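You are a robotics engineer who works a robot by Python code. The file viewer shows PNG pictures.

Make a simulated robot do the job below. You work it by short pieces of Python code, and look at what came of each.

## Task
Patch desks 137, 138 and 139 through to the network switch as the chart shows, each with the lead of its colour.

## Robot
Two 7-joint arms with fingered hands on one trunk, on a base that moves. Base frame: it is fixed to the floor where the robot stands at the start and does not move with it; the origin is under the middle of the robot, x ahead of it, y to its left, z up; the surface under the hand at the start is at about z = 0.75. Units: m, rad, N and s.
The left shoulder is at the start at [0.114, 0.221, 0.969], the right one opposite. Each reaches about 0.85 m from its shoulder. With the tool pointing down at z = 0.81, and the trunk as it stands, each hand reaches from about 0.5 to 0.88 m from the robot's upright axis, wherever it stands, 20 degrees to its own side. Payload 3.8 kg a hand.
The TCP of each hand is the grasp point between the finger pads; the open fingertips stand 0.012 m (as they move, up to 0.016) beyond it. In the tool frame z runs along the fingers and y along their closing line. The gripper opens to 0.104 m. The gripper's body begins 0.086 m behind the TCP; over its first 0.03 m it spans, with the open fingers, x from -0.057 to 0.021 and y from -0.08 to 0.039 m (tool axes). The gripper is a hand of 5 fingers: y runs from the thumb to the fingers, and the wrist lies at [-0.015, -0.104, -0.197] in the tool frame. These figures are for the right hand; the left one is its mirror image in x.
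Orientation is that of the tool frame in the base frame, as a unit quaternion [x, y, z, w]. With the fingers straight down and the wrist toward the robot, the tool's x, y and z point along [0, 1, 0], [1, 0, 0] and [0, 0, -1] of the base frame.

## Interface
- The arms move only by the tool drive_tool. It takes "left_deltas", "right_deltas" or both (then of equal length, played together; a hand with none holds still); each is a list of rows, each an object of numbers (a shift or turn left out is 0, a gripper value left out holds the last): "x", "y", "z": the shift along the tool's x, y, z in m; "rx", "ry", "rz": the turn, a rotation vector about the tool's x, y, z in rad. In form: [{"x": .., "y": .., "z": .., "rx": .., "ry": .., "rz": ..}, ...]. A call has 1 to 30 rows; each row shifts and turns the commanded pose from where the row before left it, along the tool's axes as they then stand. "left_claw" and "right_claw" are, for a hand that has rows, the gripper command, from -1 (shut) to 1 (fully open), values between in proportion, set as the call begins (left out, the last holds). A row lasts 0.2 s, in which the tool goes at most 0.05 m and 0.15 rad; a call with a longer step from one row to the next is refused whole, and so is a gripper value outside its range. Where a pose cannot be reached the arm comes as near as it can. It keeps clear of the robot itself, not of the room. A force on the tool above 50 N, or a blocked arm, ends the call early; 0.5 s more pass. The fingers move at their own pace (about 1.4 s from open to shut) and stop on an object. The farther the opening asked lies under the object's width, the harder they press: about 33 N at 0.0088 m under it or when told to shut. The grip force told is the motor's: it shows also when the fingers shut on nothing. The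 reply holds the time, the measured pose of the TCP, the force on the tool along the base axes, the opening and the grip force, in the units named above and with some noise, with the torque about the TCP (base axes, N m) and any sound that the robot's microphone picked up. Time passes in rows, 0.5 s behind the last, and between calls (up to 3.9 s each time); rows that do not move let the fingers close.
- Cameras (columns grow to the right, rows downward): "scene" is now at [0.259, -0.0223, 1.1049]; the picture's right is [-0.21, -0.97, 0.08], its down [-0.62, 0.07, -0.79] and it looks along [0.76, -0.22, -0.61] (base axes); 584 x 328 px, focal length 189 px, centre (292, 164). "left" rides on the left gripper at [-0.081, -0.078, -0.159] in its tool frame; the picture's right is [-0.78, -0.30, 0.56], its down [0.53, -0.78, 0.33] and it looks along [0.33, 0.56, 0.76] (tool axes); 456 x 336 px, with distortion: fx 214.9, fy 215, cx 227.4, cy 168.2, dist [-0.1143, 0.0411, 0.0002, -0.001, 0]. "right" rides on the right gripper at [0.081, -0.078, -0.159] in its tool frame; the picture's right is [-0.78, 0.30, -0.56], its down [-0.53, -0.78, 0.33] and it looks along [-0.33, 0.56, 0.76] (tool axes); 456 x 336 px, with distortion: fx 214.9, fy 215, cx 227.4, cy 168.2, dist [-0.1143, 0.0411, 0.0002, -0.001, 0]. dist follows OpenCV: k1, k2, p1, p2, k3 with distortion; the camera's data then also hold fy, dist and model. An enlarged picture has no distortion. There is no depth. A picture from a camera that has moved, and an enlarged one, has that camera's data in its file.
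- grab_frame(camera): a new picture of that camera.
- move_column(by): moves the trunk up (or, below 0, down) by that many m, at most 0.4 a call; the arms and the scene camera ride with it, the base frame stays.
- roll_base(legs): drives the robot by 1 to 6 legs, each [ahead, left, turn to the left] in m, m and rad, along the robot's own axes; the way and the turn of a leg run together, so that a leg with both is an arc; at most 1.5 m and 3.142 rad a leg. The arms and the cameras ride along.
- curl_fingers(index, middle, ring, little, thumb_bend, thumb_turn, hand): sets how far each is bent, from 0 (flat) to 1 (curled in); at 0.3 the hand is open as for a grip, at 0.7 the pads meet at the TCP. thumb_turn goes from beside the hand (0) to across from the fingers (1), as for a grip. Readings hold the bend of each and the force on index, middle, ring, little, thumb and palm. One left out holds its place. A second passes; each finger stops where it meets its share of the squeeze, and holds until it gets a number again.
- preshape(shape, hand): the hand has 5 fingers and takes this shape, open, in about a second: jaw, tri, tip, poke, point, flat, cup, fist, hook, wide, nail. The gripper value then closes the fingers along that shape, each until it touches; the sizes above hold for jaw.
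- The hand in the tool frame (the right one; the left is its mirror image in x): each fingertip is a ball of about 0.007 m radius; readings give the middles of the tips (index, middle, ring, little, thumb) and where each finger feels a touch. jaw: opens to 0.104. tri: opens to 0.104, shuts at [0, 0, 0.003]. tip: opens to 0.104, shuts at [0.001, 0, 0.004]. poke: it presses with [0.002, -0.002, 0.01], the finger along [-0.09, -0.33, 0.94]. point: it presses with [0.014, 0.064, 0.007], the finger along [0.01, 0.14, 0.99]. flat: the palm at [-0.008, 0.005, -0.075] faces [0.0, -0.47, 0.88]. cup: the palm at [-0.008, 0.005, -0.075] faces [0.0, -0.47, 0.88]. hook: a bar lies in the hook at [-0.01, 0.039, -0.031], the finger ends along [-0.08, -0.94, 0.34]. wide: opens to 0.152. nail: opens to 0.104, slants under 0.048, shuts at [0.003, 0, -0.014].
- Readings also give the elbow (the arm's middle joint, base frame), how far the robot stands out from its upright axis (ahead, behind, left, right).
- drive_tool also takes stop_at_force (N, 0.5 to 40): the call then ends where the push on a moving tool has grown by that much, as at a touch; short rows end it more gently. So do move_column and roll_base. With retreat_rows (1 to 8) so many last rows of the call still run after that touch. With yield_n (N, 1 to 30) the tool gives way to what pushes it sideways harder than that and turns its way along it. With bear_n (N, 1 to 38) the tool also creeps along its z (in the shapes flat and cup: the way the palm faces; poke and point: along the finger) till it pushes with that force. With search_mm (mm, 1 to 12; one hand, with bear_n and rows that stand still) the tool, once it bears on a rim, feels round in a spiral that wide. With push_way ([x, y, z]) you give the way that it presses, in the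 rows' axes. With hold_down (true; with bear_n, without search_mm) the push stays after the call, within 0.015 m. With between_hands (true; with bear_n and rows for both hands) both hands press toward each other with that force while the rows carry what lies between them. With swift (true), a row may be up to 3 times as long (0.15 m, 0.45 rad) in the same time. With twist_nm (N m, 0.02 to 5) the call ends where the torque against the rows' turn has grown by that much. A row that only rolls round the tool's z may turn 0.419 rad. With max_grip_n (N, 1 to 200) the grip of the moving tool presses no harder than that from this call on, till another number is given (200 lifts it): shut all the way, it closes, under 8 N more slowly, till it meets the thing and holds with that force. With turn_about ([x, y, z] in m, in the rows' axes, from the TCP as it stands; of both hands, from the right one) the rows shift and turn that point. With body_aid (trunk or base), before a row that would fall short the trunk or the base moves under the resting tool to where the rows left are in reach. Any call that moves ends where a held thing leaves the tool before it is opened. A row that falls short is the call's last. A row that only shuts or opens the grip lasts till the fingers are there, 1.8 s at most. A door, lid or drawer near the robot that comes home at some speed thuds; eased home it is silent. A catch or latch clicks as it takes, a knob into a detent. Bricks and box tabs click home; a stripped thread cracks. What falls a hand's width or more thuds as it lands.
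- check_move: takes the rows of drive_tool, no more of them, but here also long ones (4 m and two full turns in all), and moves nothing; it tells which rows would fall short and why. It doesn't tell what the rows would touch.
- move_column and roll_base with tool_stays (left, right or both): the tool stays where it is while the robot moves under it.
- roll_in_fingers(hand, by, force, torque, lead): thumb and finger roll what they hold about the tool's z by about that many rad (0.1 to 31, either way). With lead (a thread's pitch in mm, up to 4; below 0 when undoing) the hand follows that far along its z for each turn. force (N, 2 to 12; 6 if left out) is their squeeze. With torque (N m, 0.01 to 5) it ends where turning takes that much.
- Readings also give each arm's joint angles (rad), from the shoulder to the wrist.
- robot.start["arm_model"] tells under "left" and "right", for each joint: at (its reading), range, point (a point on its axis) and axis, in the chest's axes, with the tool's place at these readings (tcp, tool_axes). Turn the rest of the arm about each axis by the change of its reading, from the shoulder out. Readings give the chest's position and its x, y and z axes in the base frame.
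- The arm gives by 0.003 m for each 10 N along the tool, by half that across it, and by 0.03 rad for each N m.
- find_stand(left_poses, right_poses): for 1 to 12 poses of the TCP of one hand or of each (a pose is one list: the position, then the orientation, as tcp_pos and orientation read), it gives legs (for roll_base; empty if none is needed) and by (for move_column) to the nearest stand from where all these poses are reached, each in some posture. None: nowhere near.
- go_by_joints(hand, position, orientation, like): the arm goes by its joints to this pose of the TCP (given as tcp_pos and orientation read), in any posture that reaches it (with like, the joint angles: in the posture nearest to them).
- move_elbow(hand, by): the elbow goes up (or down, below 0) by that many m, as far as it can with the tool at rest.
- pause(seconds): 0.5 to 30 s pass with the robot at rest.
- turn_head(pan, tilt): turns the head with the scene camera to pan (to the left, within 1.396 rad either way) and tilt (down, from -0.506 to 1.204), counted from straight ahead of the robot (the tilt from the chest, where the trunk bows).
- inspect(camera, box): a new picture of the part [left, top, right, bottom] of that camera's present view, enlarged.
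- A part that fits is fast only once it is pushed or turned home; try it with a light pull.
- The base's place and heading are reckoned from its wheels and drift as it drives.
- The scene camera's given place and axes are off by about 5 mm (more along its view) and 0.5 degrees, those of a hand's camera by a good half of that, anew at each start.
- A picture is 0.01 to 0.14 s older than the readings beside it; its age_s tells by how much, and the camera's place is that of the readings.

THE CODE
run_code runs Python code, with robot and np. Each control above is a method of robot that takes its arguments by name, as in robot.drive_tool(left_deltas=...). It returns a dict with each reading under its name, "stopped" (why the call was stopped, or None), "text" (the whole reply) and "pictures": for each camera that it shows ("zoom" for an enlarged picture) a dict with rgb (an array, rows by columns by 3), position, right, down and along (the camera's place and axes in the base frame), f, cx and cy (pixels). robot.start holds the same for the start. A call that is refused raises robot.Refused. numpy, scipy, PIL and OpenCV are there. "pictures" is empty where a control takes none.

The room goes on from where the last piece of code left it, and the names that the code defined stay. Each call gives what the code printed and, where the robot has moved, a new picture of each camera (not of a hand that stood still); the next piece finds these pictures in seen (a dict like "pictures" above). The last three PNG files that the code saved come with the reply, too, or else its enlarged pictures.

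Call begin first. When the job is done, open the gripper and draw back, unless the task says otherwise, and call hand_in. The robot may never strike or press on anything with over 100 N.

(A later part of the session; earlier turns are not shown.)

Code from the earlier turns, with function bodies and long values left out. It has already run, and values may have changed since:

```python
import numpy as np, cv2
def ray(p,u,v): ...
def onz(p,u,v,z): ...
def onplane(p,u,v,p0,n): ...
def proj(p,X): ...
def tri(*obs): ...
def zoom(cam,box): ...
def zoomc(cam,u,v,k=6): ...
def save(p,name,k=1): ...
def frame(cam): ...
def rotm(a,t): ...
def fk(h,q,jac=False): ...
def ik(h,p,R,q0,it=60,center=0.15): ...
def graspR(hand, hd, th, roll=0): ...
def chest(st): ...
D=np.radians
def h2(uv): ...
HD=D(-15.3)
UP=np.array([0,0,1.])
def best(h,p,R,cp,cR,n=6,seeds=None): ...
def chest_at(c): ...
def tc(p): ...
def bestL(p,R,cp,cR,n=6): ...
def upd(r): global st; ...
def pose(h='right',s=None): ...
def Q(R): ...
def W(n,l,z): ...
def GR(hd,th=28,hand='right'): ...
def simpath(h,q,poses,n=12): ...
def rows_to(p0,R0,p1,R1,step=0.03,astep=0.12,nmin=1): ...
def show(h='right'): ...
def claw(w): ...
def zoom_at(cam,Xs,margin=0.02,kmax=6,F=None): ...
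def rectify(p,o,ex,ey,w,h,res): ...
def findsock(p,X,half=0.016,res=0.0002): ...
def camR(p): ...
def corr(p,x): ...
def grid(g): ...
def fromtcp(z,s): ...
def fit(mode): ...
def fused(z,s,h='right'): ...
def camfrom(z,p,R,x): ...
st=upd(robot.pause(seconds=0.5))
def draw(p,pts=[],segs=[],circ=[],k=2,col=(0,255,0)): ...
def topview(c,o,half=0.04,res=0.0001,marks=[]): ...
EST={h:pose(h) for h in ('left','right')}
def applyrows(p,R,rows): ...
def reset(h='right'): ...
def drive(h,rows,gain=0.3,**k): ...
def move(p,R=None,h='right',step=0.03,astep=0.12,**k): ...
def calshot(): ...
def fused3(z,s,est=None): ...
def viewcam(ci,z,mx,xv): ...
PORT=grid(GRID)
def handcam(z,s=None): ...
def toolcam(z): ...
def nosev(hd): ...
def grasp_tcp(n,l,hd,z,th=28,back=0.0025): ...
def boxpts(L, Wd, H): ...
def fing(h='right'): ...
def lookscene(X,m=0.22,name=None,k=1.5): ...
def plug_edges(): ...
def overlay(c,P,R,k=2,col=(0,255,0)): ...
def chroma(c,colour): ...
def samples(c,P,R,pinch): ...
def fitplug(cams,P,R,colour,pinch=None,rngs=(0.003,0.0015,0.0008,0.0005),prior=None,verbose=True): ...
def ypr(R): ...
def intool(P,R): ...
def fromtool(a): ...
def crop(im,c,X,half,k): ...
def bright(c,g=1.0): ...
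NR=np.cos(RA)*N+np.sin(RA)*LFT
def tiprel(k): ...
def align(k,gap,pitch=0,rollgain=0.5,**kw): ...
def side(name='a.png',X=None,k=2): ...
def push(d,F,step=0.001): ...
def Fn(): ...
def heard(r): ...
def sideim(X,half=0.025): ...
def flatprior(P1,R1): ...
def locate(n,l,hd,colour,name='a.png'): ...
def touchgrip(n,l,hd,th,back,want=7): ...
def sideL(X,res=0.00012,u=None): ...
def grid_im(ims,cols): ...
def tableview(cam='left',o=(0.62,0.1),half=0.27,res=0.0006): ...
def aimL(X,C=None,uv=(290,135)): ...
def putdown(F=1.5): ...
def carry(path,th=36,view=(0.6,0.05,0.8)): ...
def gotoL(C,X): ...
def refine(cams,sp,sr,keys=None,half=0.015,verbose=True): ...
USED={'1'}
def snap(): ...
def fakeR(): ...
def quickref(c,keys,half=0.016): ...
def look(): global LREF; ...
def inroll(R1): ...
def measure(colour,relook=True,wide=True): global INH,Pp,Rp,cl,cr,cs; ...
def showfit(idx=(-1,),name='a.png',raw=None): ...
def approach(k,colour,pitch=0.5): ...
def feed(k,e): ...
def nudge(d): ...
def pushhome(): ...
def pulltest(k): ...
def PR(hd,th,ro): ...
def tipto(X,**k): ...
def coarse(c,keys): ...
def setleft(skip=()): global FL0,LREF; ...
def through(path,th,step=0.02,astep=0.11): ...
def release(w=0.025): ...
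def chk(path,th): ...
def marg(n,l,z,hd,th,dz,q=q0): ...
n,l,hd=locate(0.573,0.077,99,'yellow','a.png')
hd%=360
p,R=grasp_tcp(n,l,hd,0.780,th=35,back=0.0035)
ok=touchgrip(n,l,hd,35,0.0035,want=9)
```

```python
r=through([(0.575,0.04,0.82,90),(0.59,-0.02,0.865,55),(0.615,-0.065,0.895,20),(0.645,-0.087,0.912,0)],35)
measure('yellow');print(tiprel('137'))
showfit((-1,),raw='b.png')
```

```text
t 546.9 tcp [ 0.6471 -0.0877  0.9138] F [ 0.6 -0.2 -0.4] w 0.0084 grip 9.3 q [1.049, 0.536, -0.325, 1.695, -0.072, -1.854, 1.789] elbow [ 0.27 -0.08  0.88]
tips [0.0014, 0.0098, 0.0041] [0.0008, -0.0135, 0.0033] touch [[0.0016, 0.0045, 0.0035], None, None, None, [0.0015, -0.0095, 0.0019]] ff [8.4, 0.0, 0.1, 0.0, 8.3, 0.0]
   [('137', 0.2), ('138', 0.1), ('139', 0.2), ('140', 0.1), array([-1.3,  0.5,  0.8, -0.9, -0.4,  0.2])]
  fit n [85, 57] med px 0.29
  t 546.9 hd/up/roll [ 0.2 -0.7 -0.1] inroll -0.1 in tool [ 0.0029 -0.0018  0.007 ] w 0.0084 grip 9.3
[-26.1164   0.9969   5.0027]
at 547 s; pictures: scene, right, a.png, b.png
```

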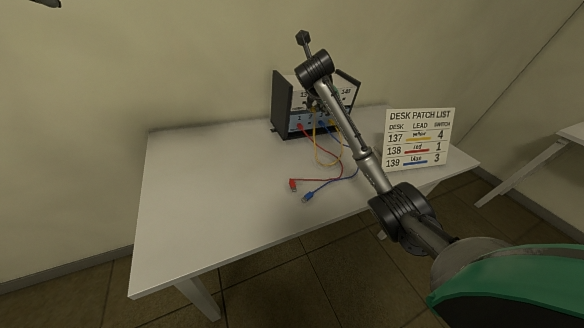

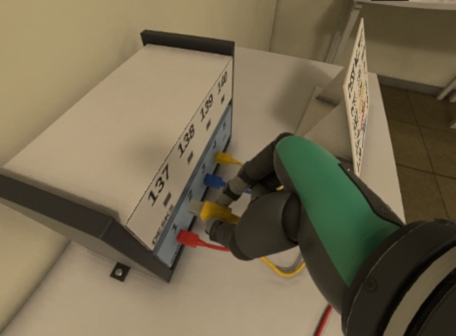

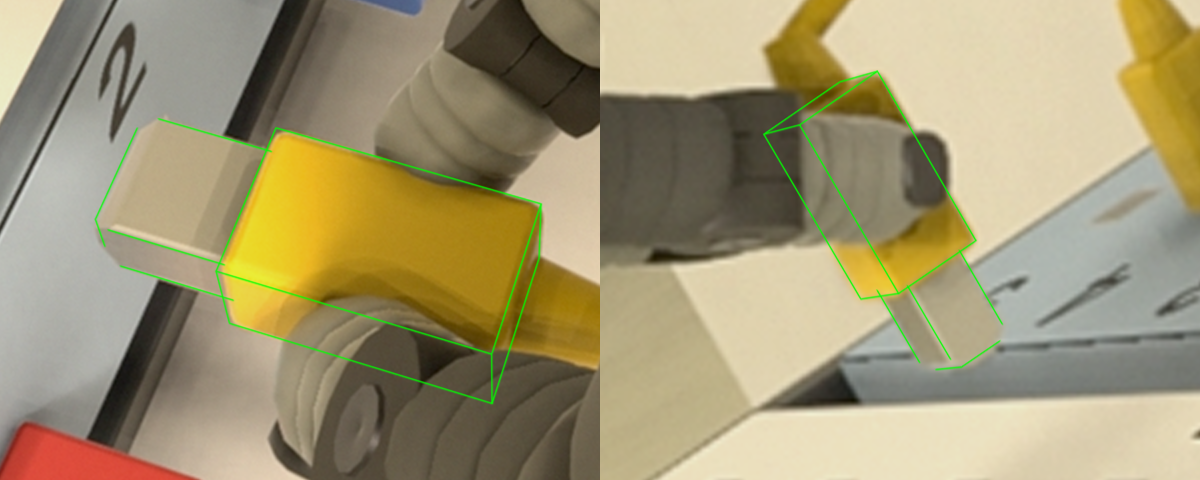

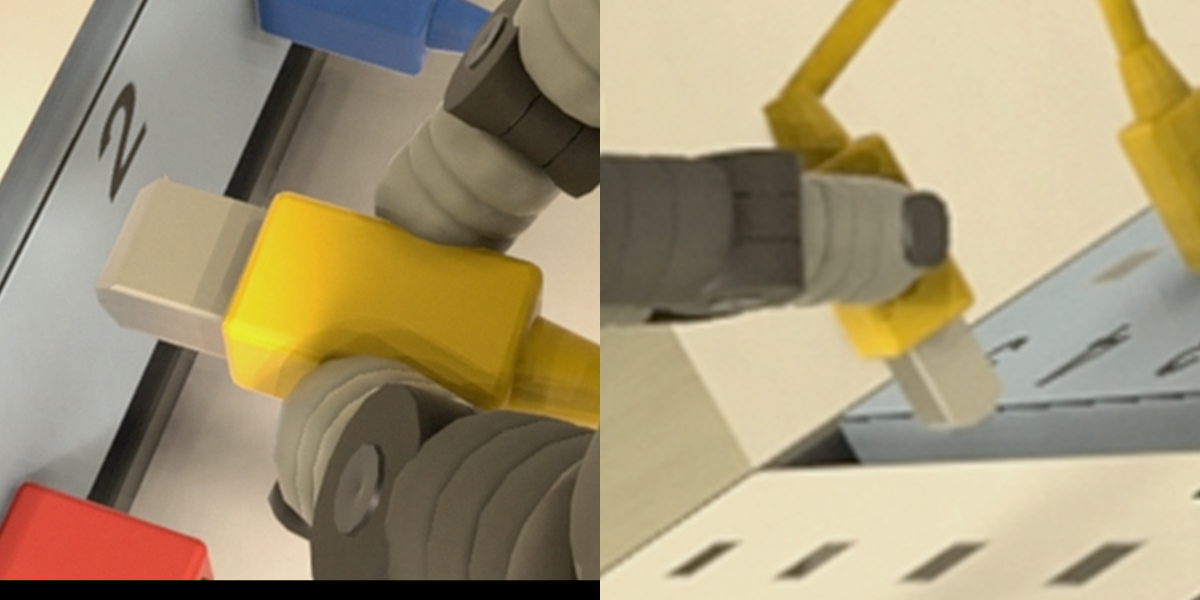

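```python
k='137'
align(k,0.014,pitch=0.5,rollgain=0.8);SKIP=[k];measure('yellow');print(tiprel(k))
e=approach(k,'yellow')
if max(abs(e[1]),abs(e[2]))<1.2:
    r=feed(k,e)
    save(sideim(PORT[k]-0.015*NR),'b.png')
showfit((-1,))
```

```text
tilt 36.3
   [('138', 0.3), ('139', 0.2), ('140', 0.1), array([-0.2, -0. ,  0.2,  0.1,  0.2,  0.1])]
  fit n [83, 64] med px 0.29
  t 547.5 hd/up/roll [-0.1  0.9  1. ] inroll 1.0 in tool [ 0.0016 -0.0018  0.0085] w 0.0084 grip 8.8
[-14.2742   0.4405  -2.0001]
tilt 35.8
   [('138', 0.2), ('139', 0.2), ('140', 0.0), array([-0.2,  0. ,  0.2,  0.1,  0.1,  0.1])]
  fit n [84, 69] med px 0.29
  t 548.4 hd/up/roll [-1.   0.1 -0.8] inroll 0.1 in tool [ 0.0017 -0.0015  0.0082] w 0.0084 grip 8.8
[-4.9501 -0.6771  0.0474]
STOPPED: stopped in row 9 (right hand): the force on the tool changed by as much as was asked; the commanded pose now lies on the row's line, as far along as the tool got
t 551.9 tcp [ 0.677  -0.088   0.9086] F [-1.7 -0.2  1. ] w 0.0083 grip 19.1 q [1.115, 0.483, -0.367, 1.546, -0.126, -1.777, 1.813] elbow [ 0.29 -0.07  0.89]
tips [0.0014, 0.0098, 0.0041] [0.0005, -0.0133, 0.0018] touch [[0.0006, 0.0057, 0.0039], None, None, None, [0.0004, -0.0088, 0.0033]] ff [19.3, 0.0, 0.0, 0.0, 19.1, 0.1]
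[]
at 552 s; pictures: scene, right, b.png, a.png
```

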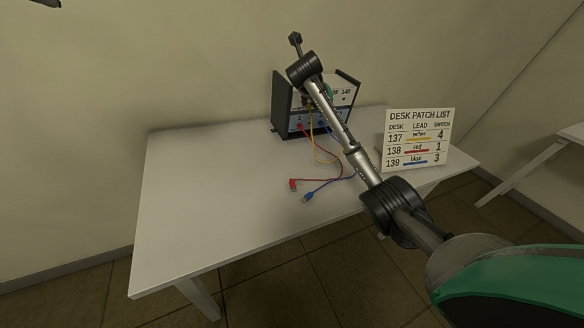

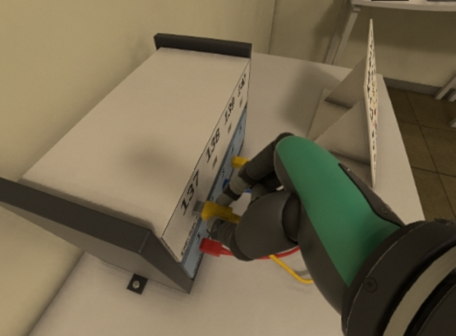

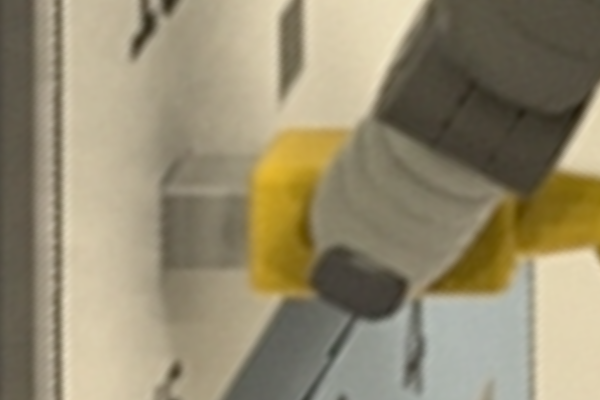

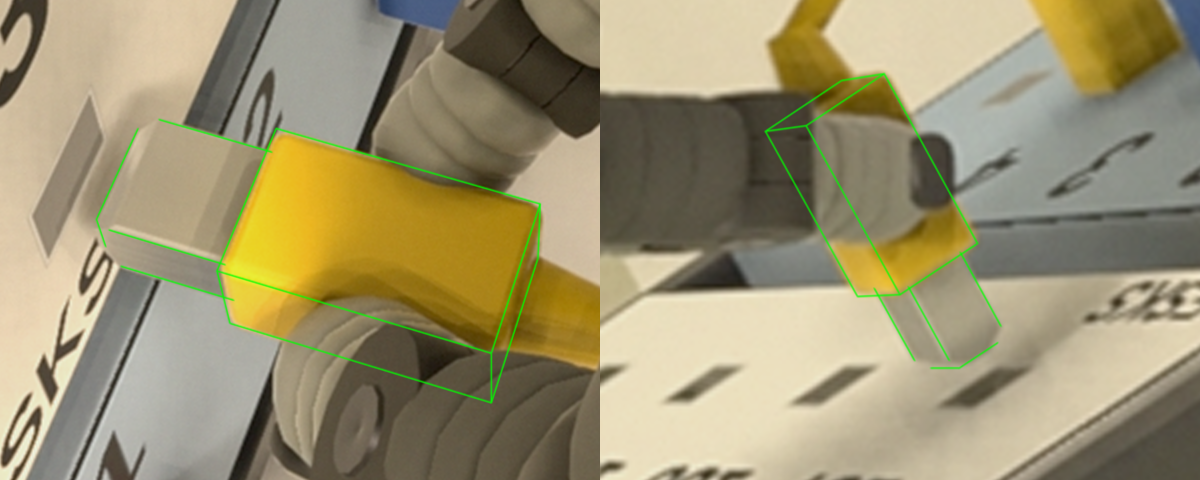

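```python
ok=pushhome();print(ok);show();fing()
save(sideim(PORT[k]-0.015*NR),'a.png')
```

```text
F -3.8 [ 0.6799 -0.0885  0.9087] [0.0005, -0.0133, 0.0018] 20.2 []
  F -5.9 [ 0.6808 -0.0891  0.9102] [0.0002, -0.0143, 0.0023] 19.5 []
  F -10.3 [ 0.6828 -0.0879  0.9085] [-0.0002, -0.0136, 0.0022] 19.7 []
  F -13.5 [ 0.6843 -0.0888  0.9092] [-0.0002, -0.0136, 0.0022] 20.1 []
  F -15.2 [ 0.6848 -0.0889  0.9092] [-0.0002, -0.0136, 0.0022] 19.5 []
  F -14.3 [ 0.6875 -0.0886  0.909 ] [0.0003, -0.0135, 0.0018] 19.8 ['heard: snap']
True
t 557.8 tcp [ 0.6875 -0.0886  0.909 ] F [-14.3   0.   -0.4] w 0.0085 grip 19.8 q [1.152, 0.463, -0.377, 1.478, -0.136, -1.754, 1.81] elbow [ 0.29 -0.06  0.9 ]
tips [0.0014, 0.0098, 0.0041] [0.0003, -0.0135, 0.0018] touch [[0.0007, 0.0057, 0.0039], None, None, None, [-0.0001, -0.0089, 0.0026]] ff [18.5, 0.1, 0.1, 0.1, 19.3, 0.0]
at 558 s; pictures: scene, right, a.png
```

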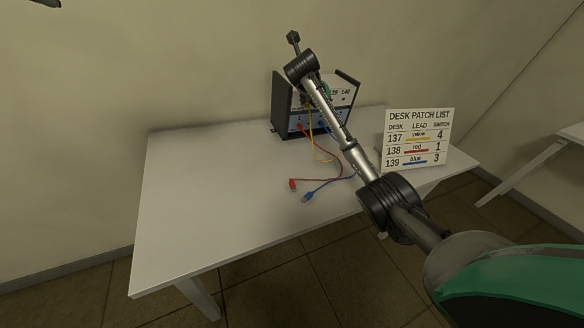

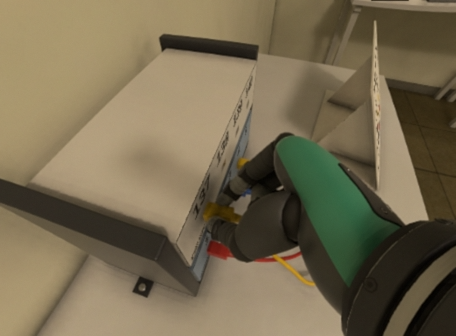

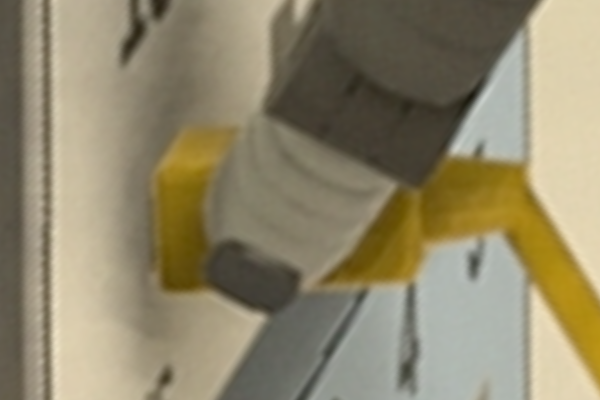

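```python
pulltest(k);show();save(sideim(PORT[k]-0.015*NR),'a.png')
```

```text
F -8.7 [ 0.6865 -0.0885  0.9089] [0.0018, -0.0139, 0.0025] 20.1 []
  F -2.9 [ 0.6869 -0.0872  0.9084] [0.0031, -0.014, 0.002] 19.9 []
  F -1.9 [ 0.6865 -0.0874  0.9084] [0.0027, -0.0151, 0.0028] 9.7 []
  F 1.5 [ 0.6853 -0.0876  0.9087] [0.0027, -0.0151, 0.0028] 9.0 []
  F 4.2 [ 0.6846 -0.0882  0.9082] [0.0027, -0.0151, 0.0028] 19.7 []
  F -1.0 [ 0.6855 -0.0888  0.9084] [0.0016, -0.0145, 0.0033] 8.6 []
t 564.8 tcp [ 0.6855 -0.0888  0.9084] F [-1.  -0.6 -1.8] w 0.0119 grip 8.6 q [1.136, 0.466, -0.368, 1.504, -0.136, -1.759, 1.81] elbow [ 0.29 -0.06  0.89]
at 565 s; pictures: scene, right, b.png, a.png
```

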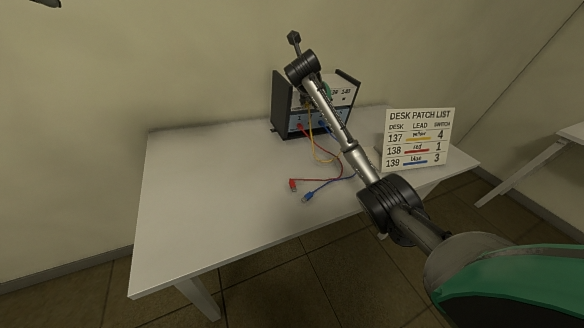

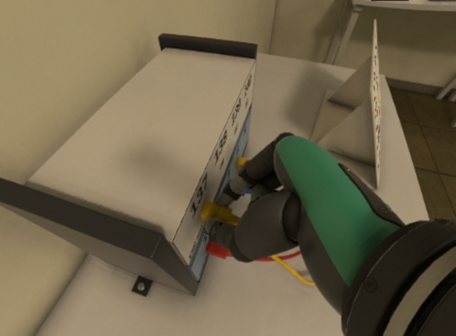

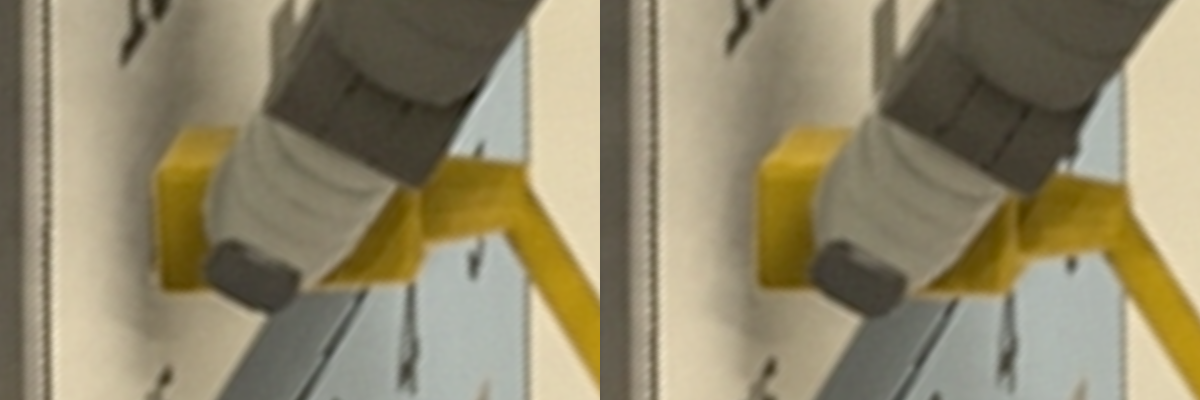

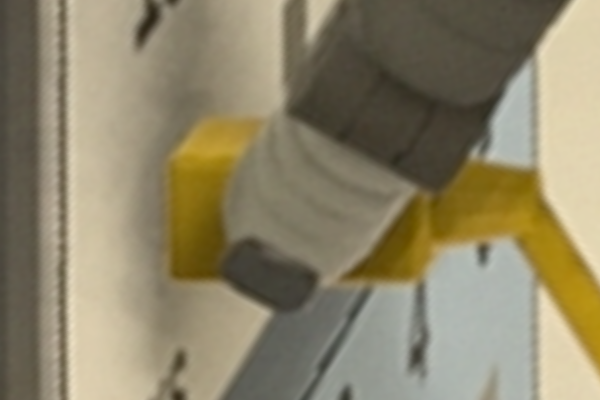

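```python
release();USED.add('137');SKIP=[]
r=through([(0.60,-0.07,0.95,10),(0.56,-0.02,0.94,60),(0.53,0.03,0.90,100)],30)
save(tableview('left',(0.56,-0.04),0.2,0.0005),'a.png')
z=lookscene(W(0.58,-0.06,0.80),0.17,'c.png')
save(zoom_at('left',[W(0.6,-0.1,0.82)],0.17),'b.png')
```

```text
t 566.8 tcp [ 0.6856 -0.0883  0.9089] F [-0.4  0.3  0. ] w 0.0249 grip 0.0 q [1.136, 0.466, -0.368, 1.504, -0.136, -1.759, 1.81] elbow [ 0.29 -0.06  0.89]
t 568.3 tcp [ 0.6701 -0.0876  0.9395] F [-0.3 -0.3 -0.6] w 0.0249 grip 0.1 q [1.162, 0.48, -0.347, 1.573, -0.127, -1.838, 1.765] elbow [ 0.29 -0.06  0.9 ]
t 572.5 tcp [0.5292 0.03   0.8978] F [-0.3 -0.7 -0.3] w 0.0249 grip 0.0 q [0.737, 0.642, 0.105, 1.888, 1.178, -1.635, 0.344] elbow [ 0.2  -0.12  0.85]
tips [0.0004, 0.0196, 0.0052] [0.0014, -0.0213, 0.0028] touch None ff [0.0, 0.0, 0.0, 0.0, 0.0, 0.0]
at 572 s; pictures: scene, right, a.png, c.png, b.png
```

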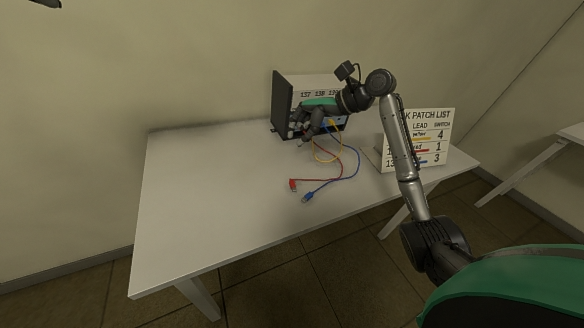

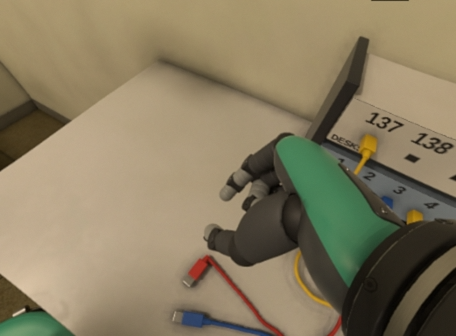

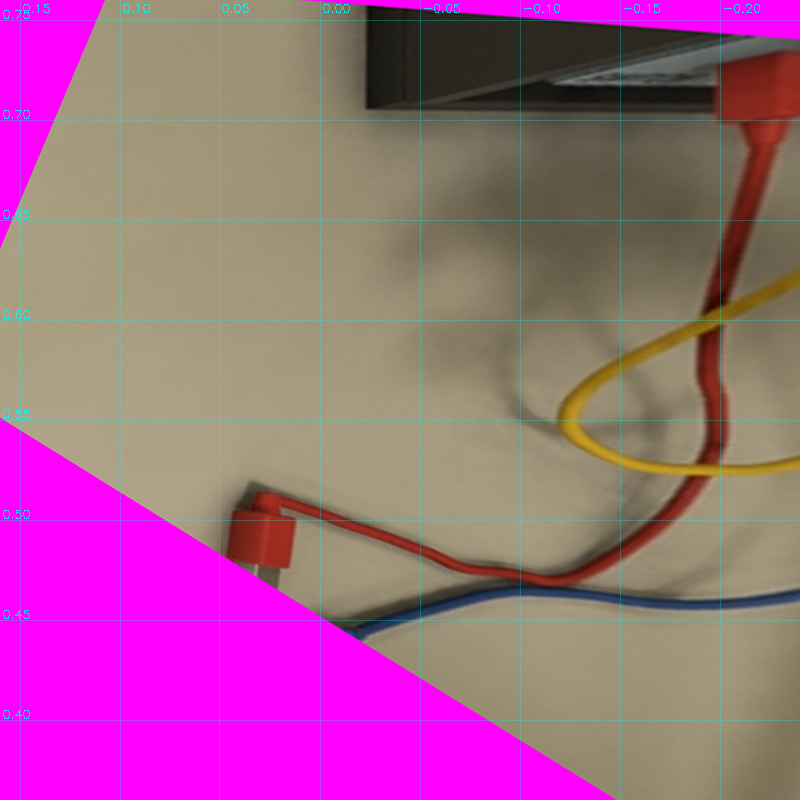

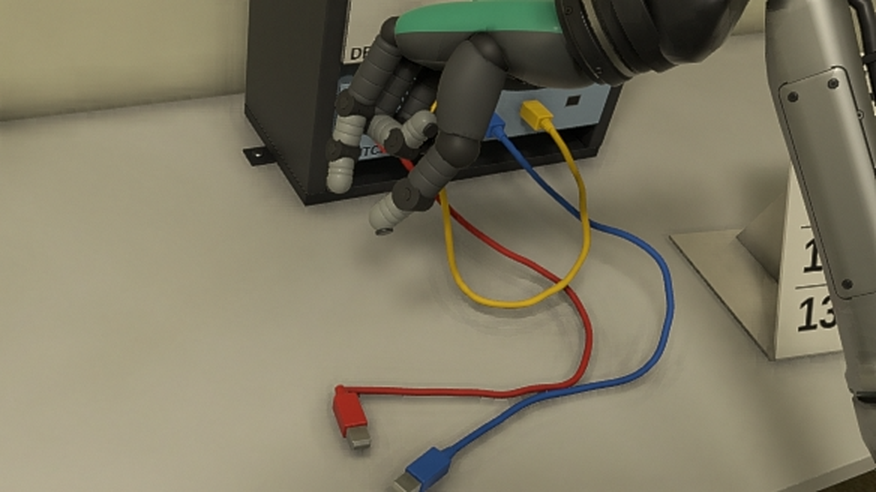

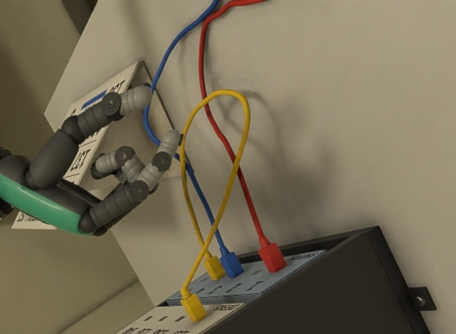

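```python
for th in (15,25,35):
    print('th',th)
    chk([(0.51,0.032,0.84,140),(0.49,0.032,0.80,178),(0.49,0.032,0.76,178),(0.49,0.032,0.78,178),(0.52,0.03,0.79,130),(0.54,0.03,0.79,100)],th)
    R=GR(178,th);p=W(0.49,0.032,0.762)
    print(' wrist',tc(p+R@np.array([-0.015,-0.104,-0.197])),'cam',tc(p+R@np.array([0.081,-0.078,-0.159])),'body',[tc(p+R@np.array([x,y,-0.1])).round(3) for x in(-0.057,0.021) for y in(-0.08,0.039)])
    cp,cR=chest(st);qq,err,m,pts=ik('right',cR.T@(p-cp),cR.T@R,np.array(st['right_joint angles']));print(' q',qq.round(2),m,'elbow',tc(cR@pts[3]+cp),'wrist',tc(cR@pts[5]+cp))
```

```text
th 15
13 every row is in reach
right fingertips at the last pose, as now bent (base frame): [[0.549, -0.114, 0.786], [0.524, -0.133, 0.834], [0.519, -0.151, 0.838], [0.517, -0.163, 0.84], [0.509, -0.109, 0.787]]
 wrist [ 0.5518 -0.0742  0.9484] cam [ 0.4502 -0.0447  0.9365] body [array([ 0.568, -0.051,  0.844]), array([0.572, 0.068, 0.844]), array([ 0.493, -0.048,  0.864]), array([0.497, 0.071, 0.864])]
 q [ 1.36  0.99 -1.15  1.41  2.   -1.49 -1.12] 0.5135537384840132 elbow [ 0.2365 -0.1673  0.9682] wrist [ 0.5519 -0.0747  0.9487]
th 25
13 every row is in reach
right fingertips at the last pose, as now bent (base frame): [[0.549, -0.113, 0.786], [0.523, -0.14, 0.83], [0.518, -0.158, 0.83], [0.516, -0.171, 0.831], [0.509, -0.109, 0.788]]
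 wrist [ 0.5832 -0.0753  0.9342] cam [ 0.4811 -0.0457  0.9403] body [array([ 0.581, -0.051,  0.829]), array([0.585, 0.068, 0.829]), array([ 0.51 , -0.049,  0.862]), array([0.515, 0.07 , 0.862])]
 q [ 1.49  0.89 -1.33  1.21  2.13 -1.6  -1.11] 0.4056017268113523 elbow [ 0.2647 -0.1467  0.978 ] wrist [ 0.5833 -0.0758  0.9345]
th 35
13 every row is in reach
right fingertips at the last pose, as now bent (base frame): [[0.549, -0.112, 0.787], [0.523, -0.147, 0.824], [0.518, -0.165, 0.821], [0.516, -0.177, 0.82], [0.509, -0.108, 0.788]]
 wrist [ 0.6116 -0.0763  0.9148] cam [ 0.5121 -0.0468  0.9387] body [array([ 0.591, -0.052,  0.811]), array([0.595, 0.067, 0.811]), array([ 0.527, -0.049,  0.856]), array([0.531, 0.07 , 0.856])]
 q [ 1.59  0.76 -1.53  0.98  2.27 -1.72 -1.13] 0.289570598524302 elbow [ 0.293  -0.1185  0.9862] wrist [ 0.6118 -0.0768  0.915 ]
at 572 s; pictures: scene
```

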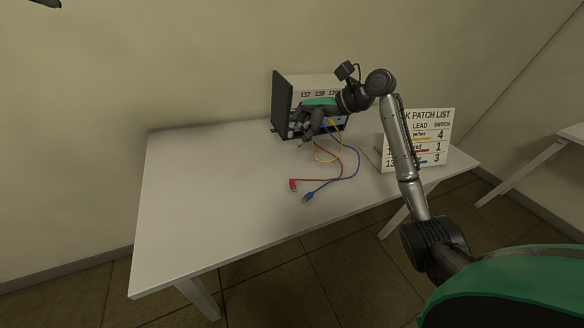

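```python
n,l,hd=0.49,0.034,178
drive('right',[{}]*2,claw=claw(0.029))
r=through([(0.51,0.034,0.86,135),(0.49,0.034,0.82,178)],15)
p,R=grasp_tcp(n,l,hd,0.787,th=15,back=0.004);move(p,R,step=0.012);show()
n,l,hd=locate(n,l,hd,'red','a.png');hd%=360
```

```text
t 576.2 tcp [0.4911 0.0364 0.8212] F [0.8 0.5 0.2] w 0.0282 grip 0.0 q [1.091, 0.791, -0.517, 1.452, 1.703, -1.84, -0.942] elbow [ 0.24 -0.13  0.92]
tips [-0.0005, 0.0205, 0.0039] [-0.0008, -0.0228, 0.0035] touch None ff [0.1, 0.0, 0.1, 0.0, 0.0, 0.0]
t 577.3 tcp [0.495  0.0356 0.7903] F [-0.1 -0.1  0.6] w 0.0282 grip 0.1 q [1.054, 0.771, -0.532, 1.412, 1.665, -1.801, -1.0] elbow [ 0.24 -0.13  0.9 ]
  fit n [83] med px 0.69
  located [0.4934 0.0374 0.7555] [172.3  -0.    0. ]
at 578 s; pictures: scene, right, a.png
```

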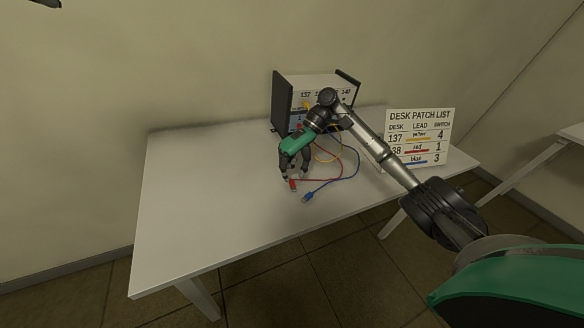

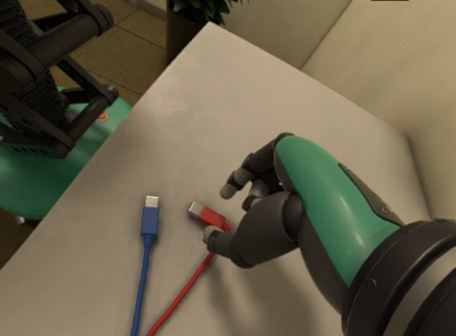

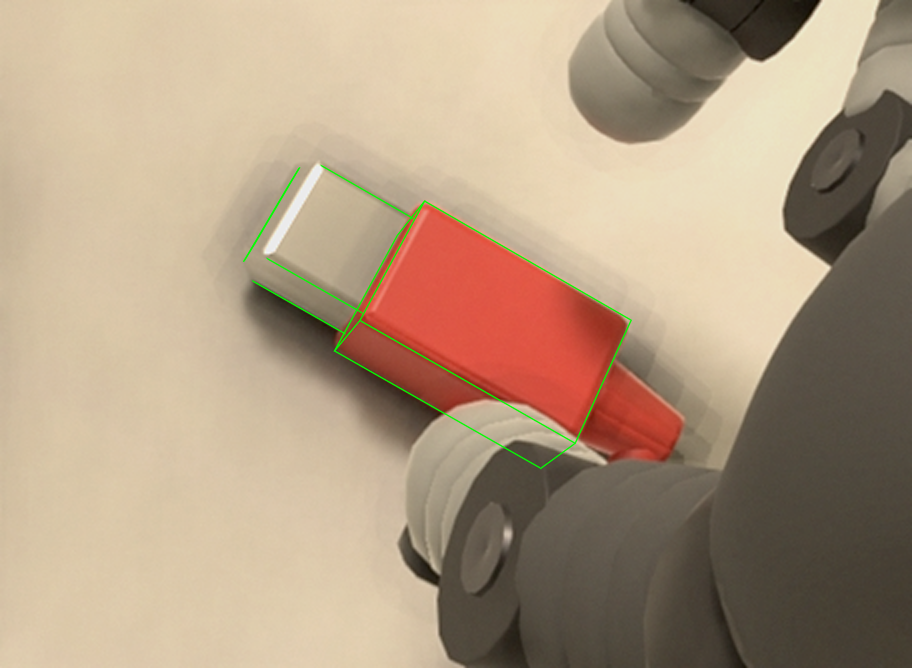

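```python
p,R=grasp_tcp(n,l,hd,0.780,th=15,back=0.0);move(p,R,step=0.006)
ok=touchgrip(n,l,hd,15,0.0,want=8);print(ok)
if ok:
    move(EST['right'][0]+UP*0.012,step=0.003);show();fing()
    z=EST['right'][0][2]
    through([(0.505,0.042,z,135),(0.53,0.045,z,90)],15,step=0.01)
    putdown()
```

```text
STOPPED: stopped in row 6 (right hand): the force on the tool changed by as much as was asked; the commanded pose now lies on the row's line, as far along as the tool got
t 581.5 tcp [0.4943 0.039  0.7633] F [-0.4 -0.5  0.3] w 0.0282 grip 0.2 q [0.972, 0.789, -0.515, 1.442, 1.637, -1.696, -0.955] elbow [ 0.23 -0.14  0.89]
   touch [None, None, None, None, [-0.0058, -0.0237, 0.0113]]
t 583.8 tcp [0.4936 0.0394 0.7617] F [-1.2  1.   0.6] w 0.013 grip 3.4 q [0.967, 0.792, -0.511, 1.447, 1.639, -1.695, -0.955] elbow [ 0.23 -0.14  0.89]
tips [0.0009, 0.0123, 0.0039] [0.0, -0.0152, 0.0029] touch [[0.0012, 0.0076, 0.0031], None, None, None, [0.0009, -0.0092, 0.0033]] ff [3.0, 0.0, 0.1, 0.1, 3.4, 0.0]
t 584.9 tcp [0.4936 0.0392 0.7619] F [0.1 0.3 1. ] w 0.0119 grip 7.9 q [0.967, 0.792, -0.513, 1.447, 1.639, -1.695, -0.955] elbow [ 0.23 -0.14  0.89]
tips [0.0002, 0.0117, 0.004] [0.0, -0.0138, 0.0031] touch [[0.001, 0.0063, 0.0041], None, None, None, [0.0004, -0.0101, 0.0055]] ff [7.0, 0.0, 0.0, 0.0, 8.2, 0.0]
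True
t 586.3 tcp [0.4951 0.0386 0.7745] F [-0.2 -0.4 -0.1] w 0.0119 grip 7.7 q [0.984, 0.794, -0.506, 1.456, 1.648, -1.714, -0.934] elbow [ 0.23 -0.14  0.9 ]
tips [0.0002, 0.0117, 0.004] [0.0, -0.0138, 0.0031] touch [[0.0008, 0.0062, 0.0046], None, None, None, [0.0011, -0.0085, 0.003]] ff [7.0, 0.0, 0.0, 0.0, 7.2, 0.1]
t 589.7 tcp [0.5304 0.0445 0.7756] F [-0.4 -0.  -0.3] w 0.01 grip 7.6 q [0.583, 0.997, -0.337, 2.039, 0.906, -1.162, 0.698] elbow [ 0.15 -0.18  0.89]
tips [0.001, 0.0116, 0.0041] [0.0011, -0.0134, 0.0032] touch [[0.0005, 0.0068, 0.0038], None, None, None, [0.0006, -0.0082, 0.0025]] ff [7.3, 0.0, 0.0, 0.1, 7.3, 0.0]
STOPPED: stopped in row 8 (right hand): the force on the tool changed by as much as was asked; the commanded pose now lies on the row's line, as far along as the tool got
t 591.7 tcp [0.5308 0.044  0.7635] F [-0.9 -0.6  1.8] w 0.01 grip 8.1 q [0.562, 0.988, -0.346, 2.023, 0.888, -1.133, 0.688] elbow [ 0.14 -0.18  0.89]
tips [0.0012, 0.0103, 0.0041] [0.0015, -0.0141, 0.0029] touch [[0.0007, 0.0066, 0.0038], None, None, None, [0.0004, -0.0085, 0.004]] ff [7.2, 0.1, 0.0, 0.0, 8.2, 0.1]
t 594.2 tcp [0.5305 0.0443 0.7638] F [0.6 0.4 0.9] w 0.0302 grip 0.0 q [0.562, 0.99, -0.346, 2.025, 0.888, -1.134, 0.689] elbow [ 0.14 -0.18  0.89]
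t 595.7 tcp [0.5303 0.0435 0.7986] F [ 0.2 -0.3 -0.9] w 0.0288 grip 0.0 q [0.628, 1.002, -0.321, 2.054, 0.941, -1.216, 0.7] elbow [ 0.15 -0.18  0.9 ]
at 596 s; pictures: scene, right
```

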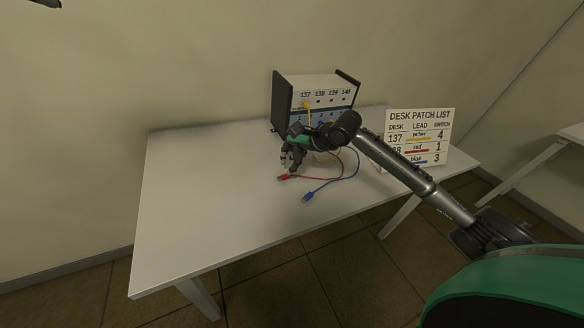

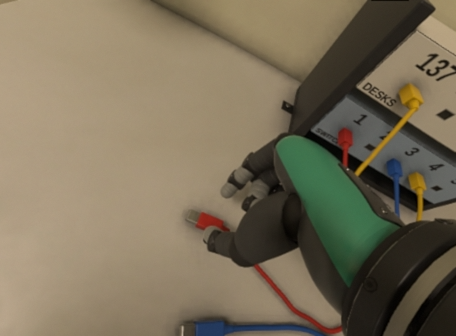

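```python
n,l,hd=0.531,0.045,90
p,R=grasp_tcp(n,l,hd,0.787,th=35,back=0.010);move(p,R,step=0.012);show()
n,l,hd=locate(n,l,hd,'red','a.png');hd%=360
chk([(0.53,0.045,0.76,90),(0.535,0.01,0.82,85),(0.555,-0.05,0.875,55),(0.59,-0.11,0.91,20),(0.645,-0.1426,0.912,0)],35)
im=setleft();save(im,'b.png')
```

```text
t 596.7 tcp [0.5311 0.0325 0.7892] F [ 0.6 -0.   0.6] w 0.0288 grip 0.1 q [0.394, 1.004, -0.106, 1.925, 1.311, -0.972, 0.513] elbow [ 0.12 -0.18  0.89]
  fit n [75] med px 0.22
  located [0.5309 0.0449 0.7555] [91.9 -0.   0. ]
10 every row is in reach
right fingertips at the last pose, as now bent (base frame): [[0.582, -0.329, 0.908], [0.553, -0.294, 0.944], [0.537, -0.287, 0.942], [0.525, -0.282, 0.941], [0.593, -0.285, 0.908]]
  coarse (np.float32(1.2218485), 40, 14)
  sockets ['138', '139', '140', '5'] px [0.3 0.2 0.1 0. ] [-0.9 -0.1  1.4  1.9  1.8  1.9]
at 597 s; pictures: scene, right, a.png, b.png
```

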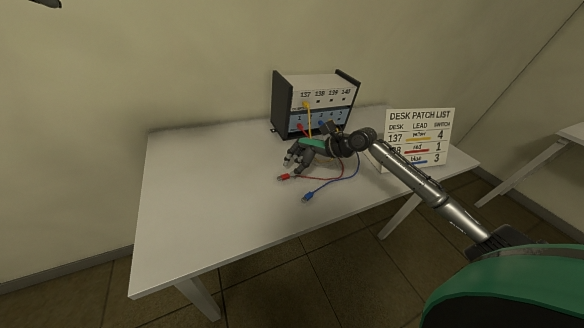

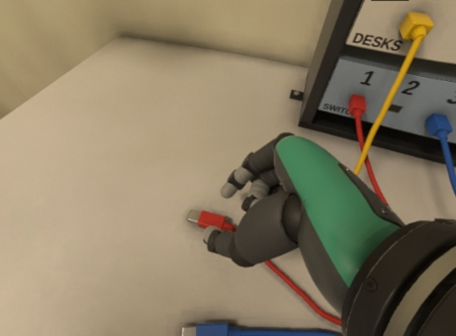

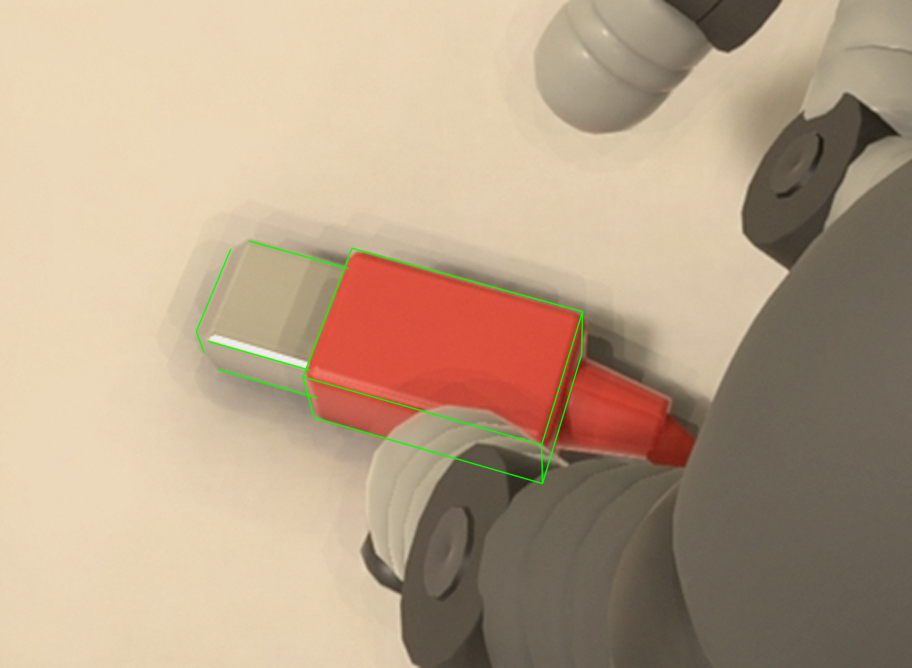

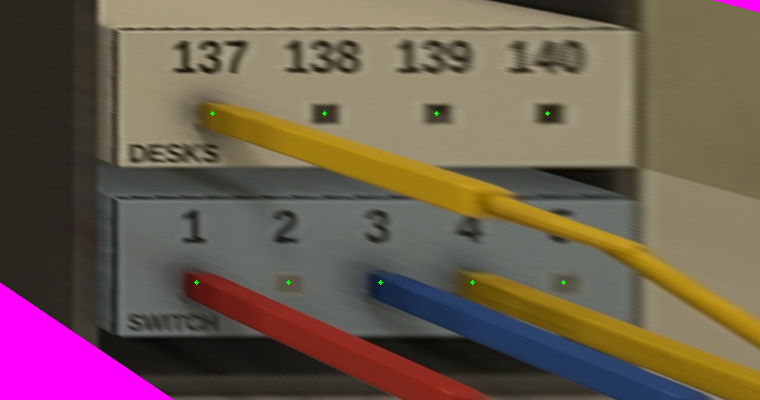

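```python
p,R=grasp_tcp(n,l,hd,0.780,th=35,back=0.0035);move(p,R,step=0.006)
ok=touchgrip(n,l,hd,35,0.0035,want=9);print(ok)
if ok:
    INH=intool(W(n,l,0.7558),rotm([0,0,1],HD+D(hd)));print(INH[0]);INH[0][1]=-0.002
    move(EST['right'][0]+UP*0.015,step=0.003);show();fing()
```

```text
STOPPED: stopped in row 6 (right hand): the force on the tool changed by as much as was asked; the commanded pose now lies on the row's line, as far along as the tool got
t 600.7 tcp [0.5327 0.039  0.7614] F [ 0.1 -0.5  0.5] w 0.0285 grip 0.1 q [0.391, 0.963, -0.148, 1.883, 1.3, -0.939, 0.452] elbow [ 0.12 -0.18  0.88]
   touch None
t 603.1 tcp [0.5327 0.039  0.7615] F [ 0.1 -0.6 -1.8] w 0.0086 grip 9.0 q [0.391, 0.963, -0.148, 1.883, 1.3, -0.939, 0.452] elbow [ 0.12 -0.18  0.88]
tips [0.0011, 0.0111, 0.0041] [-0.0007, -0.0141, 0.0027] touch [[0.0007, 0.0057, 0.0035], None, None, None, [0.0, -0.0096, 0.0038]] ff [8.3, 0.1, 0.1, 0.1, 8.5, 0.0]
True
[ 0.0016 -0.0016  0.008 ]
t 604.7 tcp [0.5329 0.0386 0.7795] F [ 0.9 -0.1 -0.4] w 0.0086 grip 9.4 q [0.41, 0.979, -0.136, 1.897, 1.321, -0.969, 0.461] elbow [ 0.12 -0.18  0.88]
tips [0.0011, 0.0111, 0.0041] [-0.0007, -0.0141, 0.0027] touch [[0.0017, 0.006, 0.0035], None, None, None, [-0.0002, -0.0088, 0.0028]] ff [8.4, 0.1, 0.0, 0.1, 8.4, 0.0]
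at 605 s; pictures: scene, right
```

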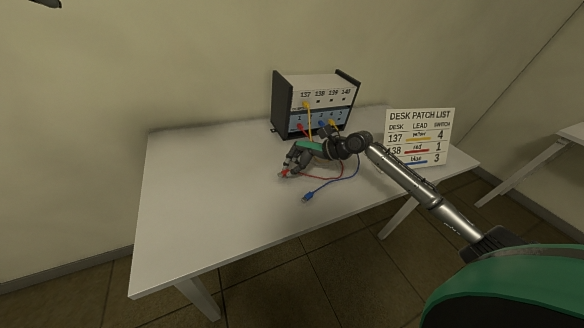

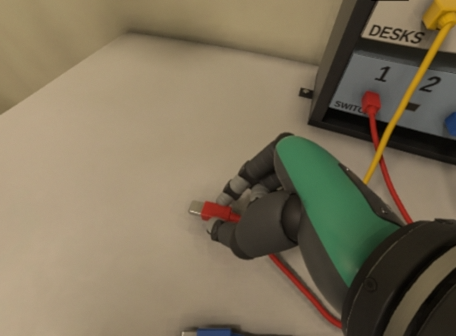

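```python
k='138'
r=through([(0.53,0.01,0.825,85),(0.545,-0.05,0.875,58),(0.575,-0.115,0.905,22),(0.61,-0.1426,0.912,3),(0.642,-0.1426,0.912,0)],35)
measure('red');print(tiprel(k))
showfit((-1,),raw='b.png')
```

```text
t 609.3 tcp [ 0.6436 -0.1433  0.912 ] F [-0.5 -1.1  0. ] w 0.0081 grip 8.6 q [1.094, 0.805, -0.45, 1.67, 0.213, -1.756, 1.915] elbow [ 0.24 -0.14  0.92]
tips [0.0011, 0.0111, 0.0041] [-0.0007, -0.0141, 0.0027] touch [[0.001, 0.0068, 0.0042], None, None, None, [-0.0003, -0.0082, 0.0032]] ff [8.9, 0.1, 0.0, 0.0, 9.0, 0.1]
   [('138', 0.1), ('139', 0.2), ('140', 0.2), ('2', 0.3), array([-0.1, -0.2,  1.6,  0.3,  0.3,  0.1])]
  fit n [84, 79] med px 0.35
  t 609.3 hd/up/roll [ 2.6 -1.   0.8] inroll 0.6 in tool [ 0.0014 -0.001   0.0089] w 0.0081 grip 8.6
[-28.8625   1.4825   1.9089]
at 609 s; pictures: scene, right, a.png, b.png
```

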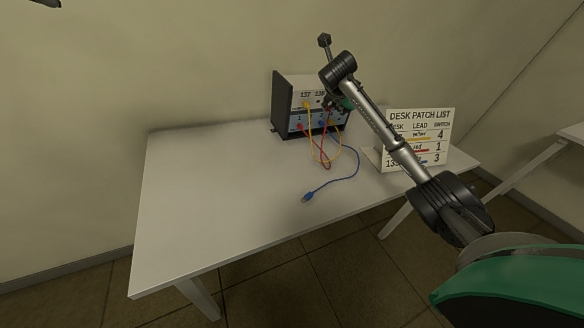

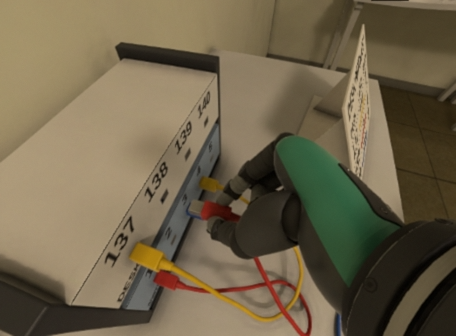

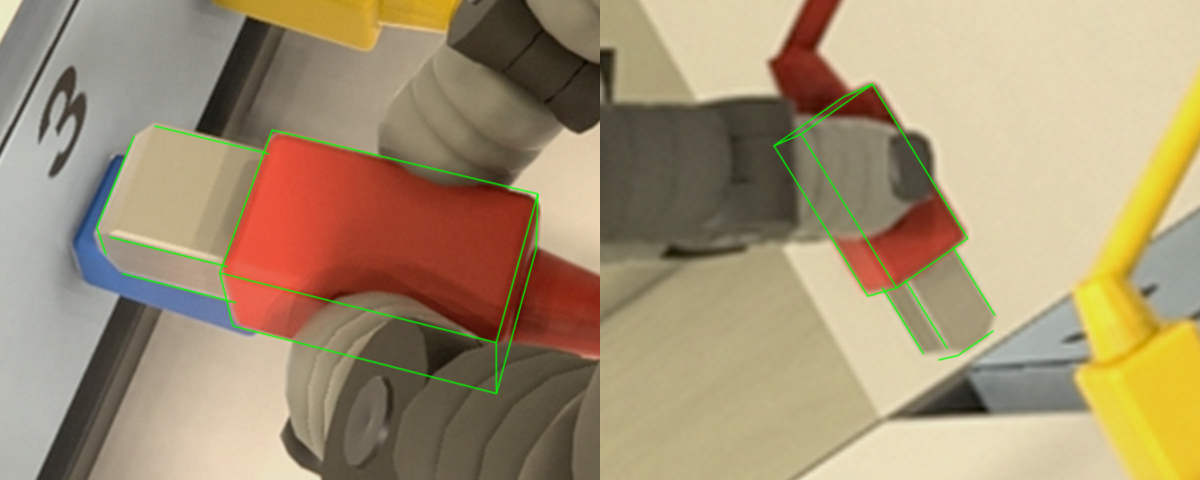

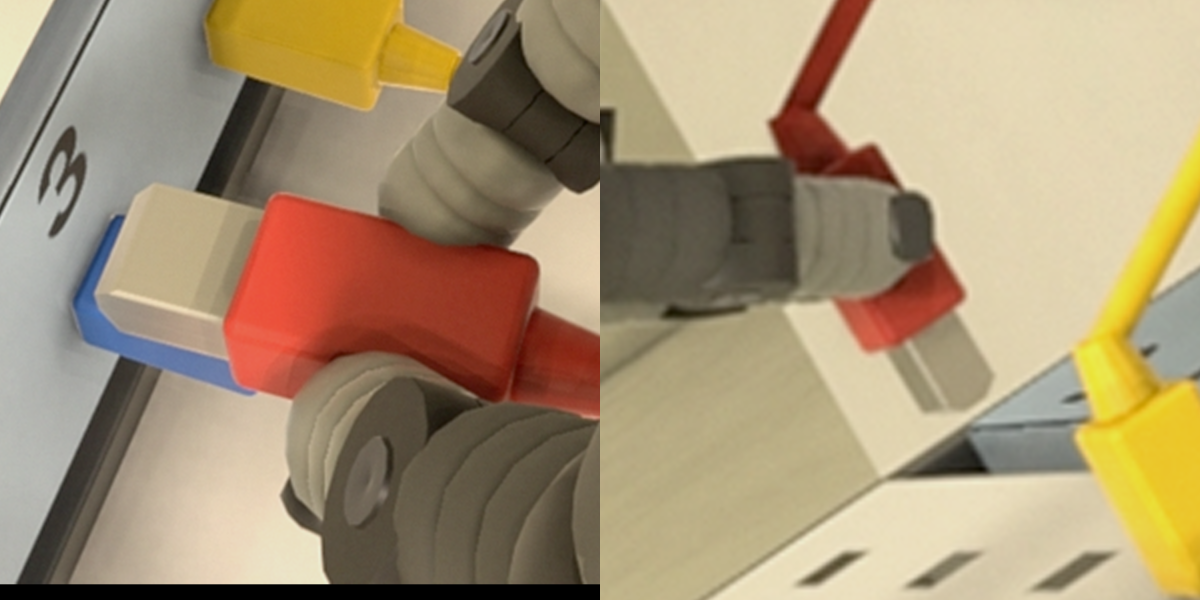

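```python
align(k,0.014,pitch=0.5,rollgain=0.8);SKIP=[k];measure('red');print(tiprel(k))
e=approach(k,'red')
if max(abs(e[1]),abs(e[2]))<1.2:
    r=feed(k,e)
    save(sideim(PORT[k]-0.015*NR),'b.png')
showfit((-1,))
```

```text
tilt 36.5
   [('139', 0.3), ('140', 0.2), ('2', 0.5), array([ 0.4, -0.1,  2. ,  0.5,  0.9,  0.4])]
  fit n [80, 69] med px 0.21
  t 610.1 hd/up/roll [-1.1  0.9  0.3] inroll 0.8 in tool [ 0.0011 -0.001   0.0085] w 0.0081 grip 9.0
[-14.7888   0.0828  -0.1403]
tilt 36.2
   [('139', 0.0), ('140', 0.1), array([-0. ,  0. , -0. , -0.1, -0.1, -0. ])]
  fit n [80, 68] med px 0.25
  t 611.0 hd/up/roll [-0.9 -0.5 -0.6] inroll 0.1 in tool [ 0.0015 -0.001   0.0076] w 0.0081 grip 8.5
[-5.0331 -0.27    0.5363]
t 614.0 tcp [ 0.6763 -0.144   0.909 ] F [-3.2  0.2  0.6] w 0.008 grip 8.5 q [1.189, 0.709, -0.511, 1.499, 0.119, -1.707, 1.925] elbow [ 0.27 -0.12  0.92]
tips [0.0011, 0.0111, 0.0041] [0.0005, -0.0126, 0.0033] touch [[0.0015, 0.007, 0.0048], None, None, None, [-0.0002, -0.0083, 0.0024]] ff [9.2, 0.0, 0.0, 0.0, 9.2, 0.1]
[]
at 614 s; pictures: scene, right, b.png, a.png
```

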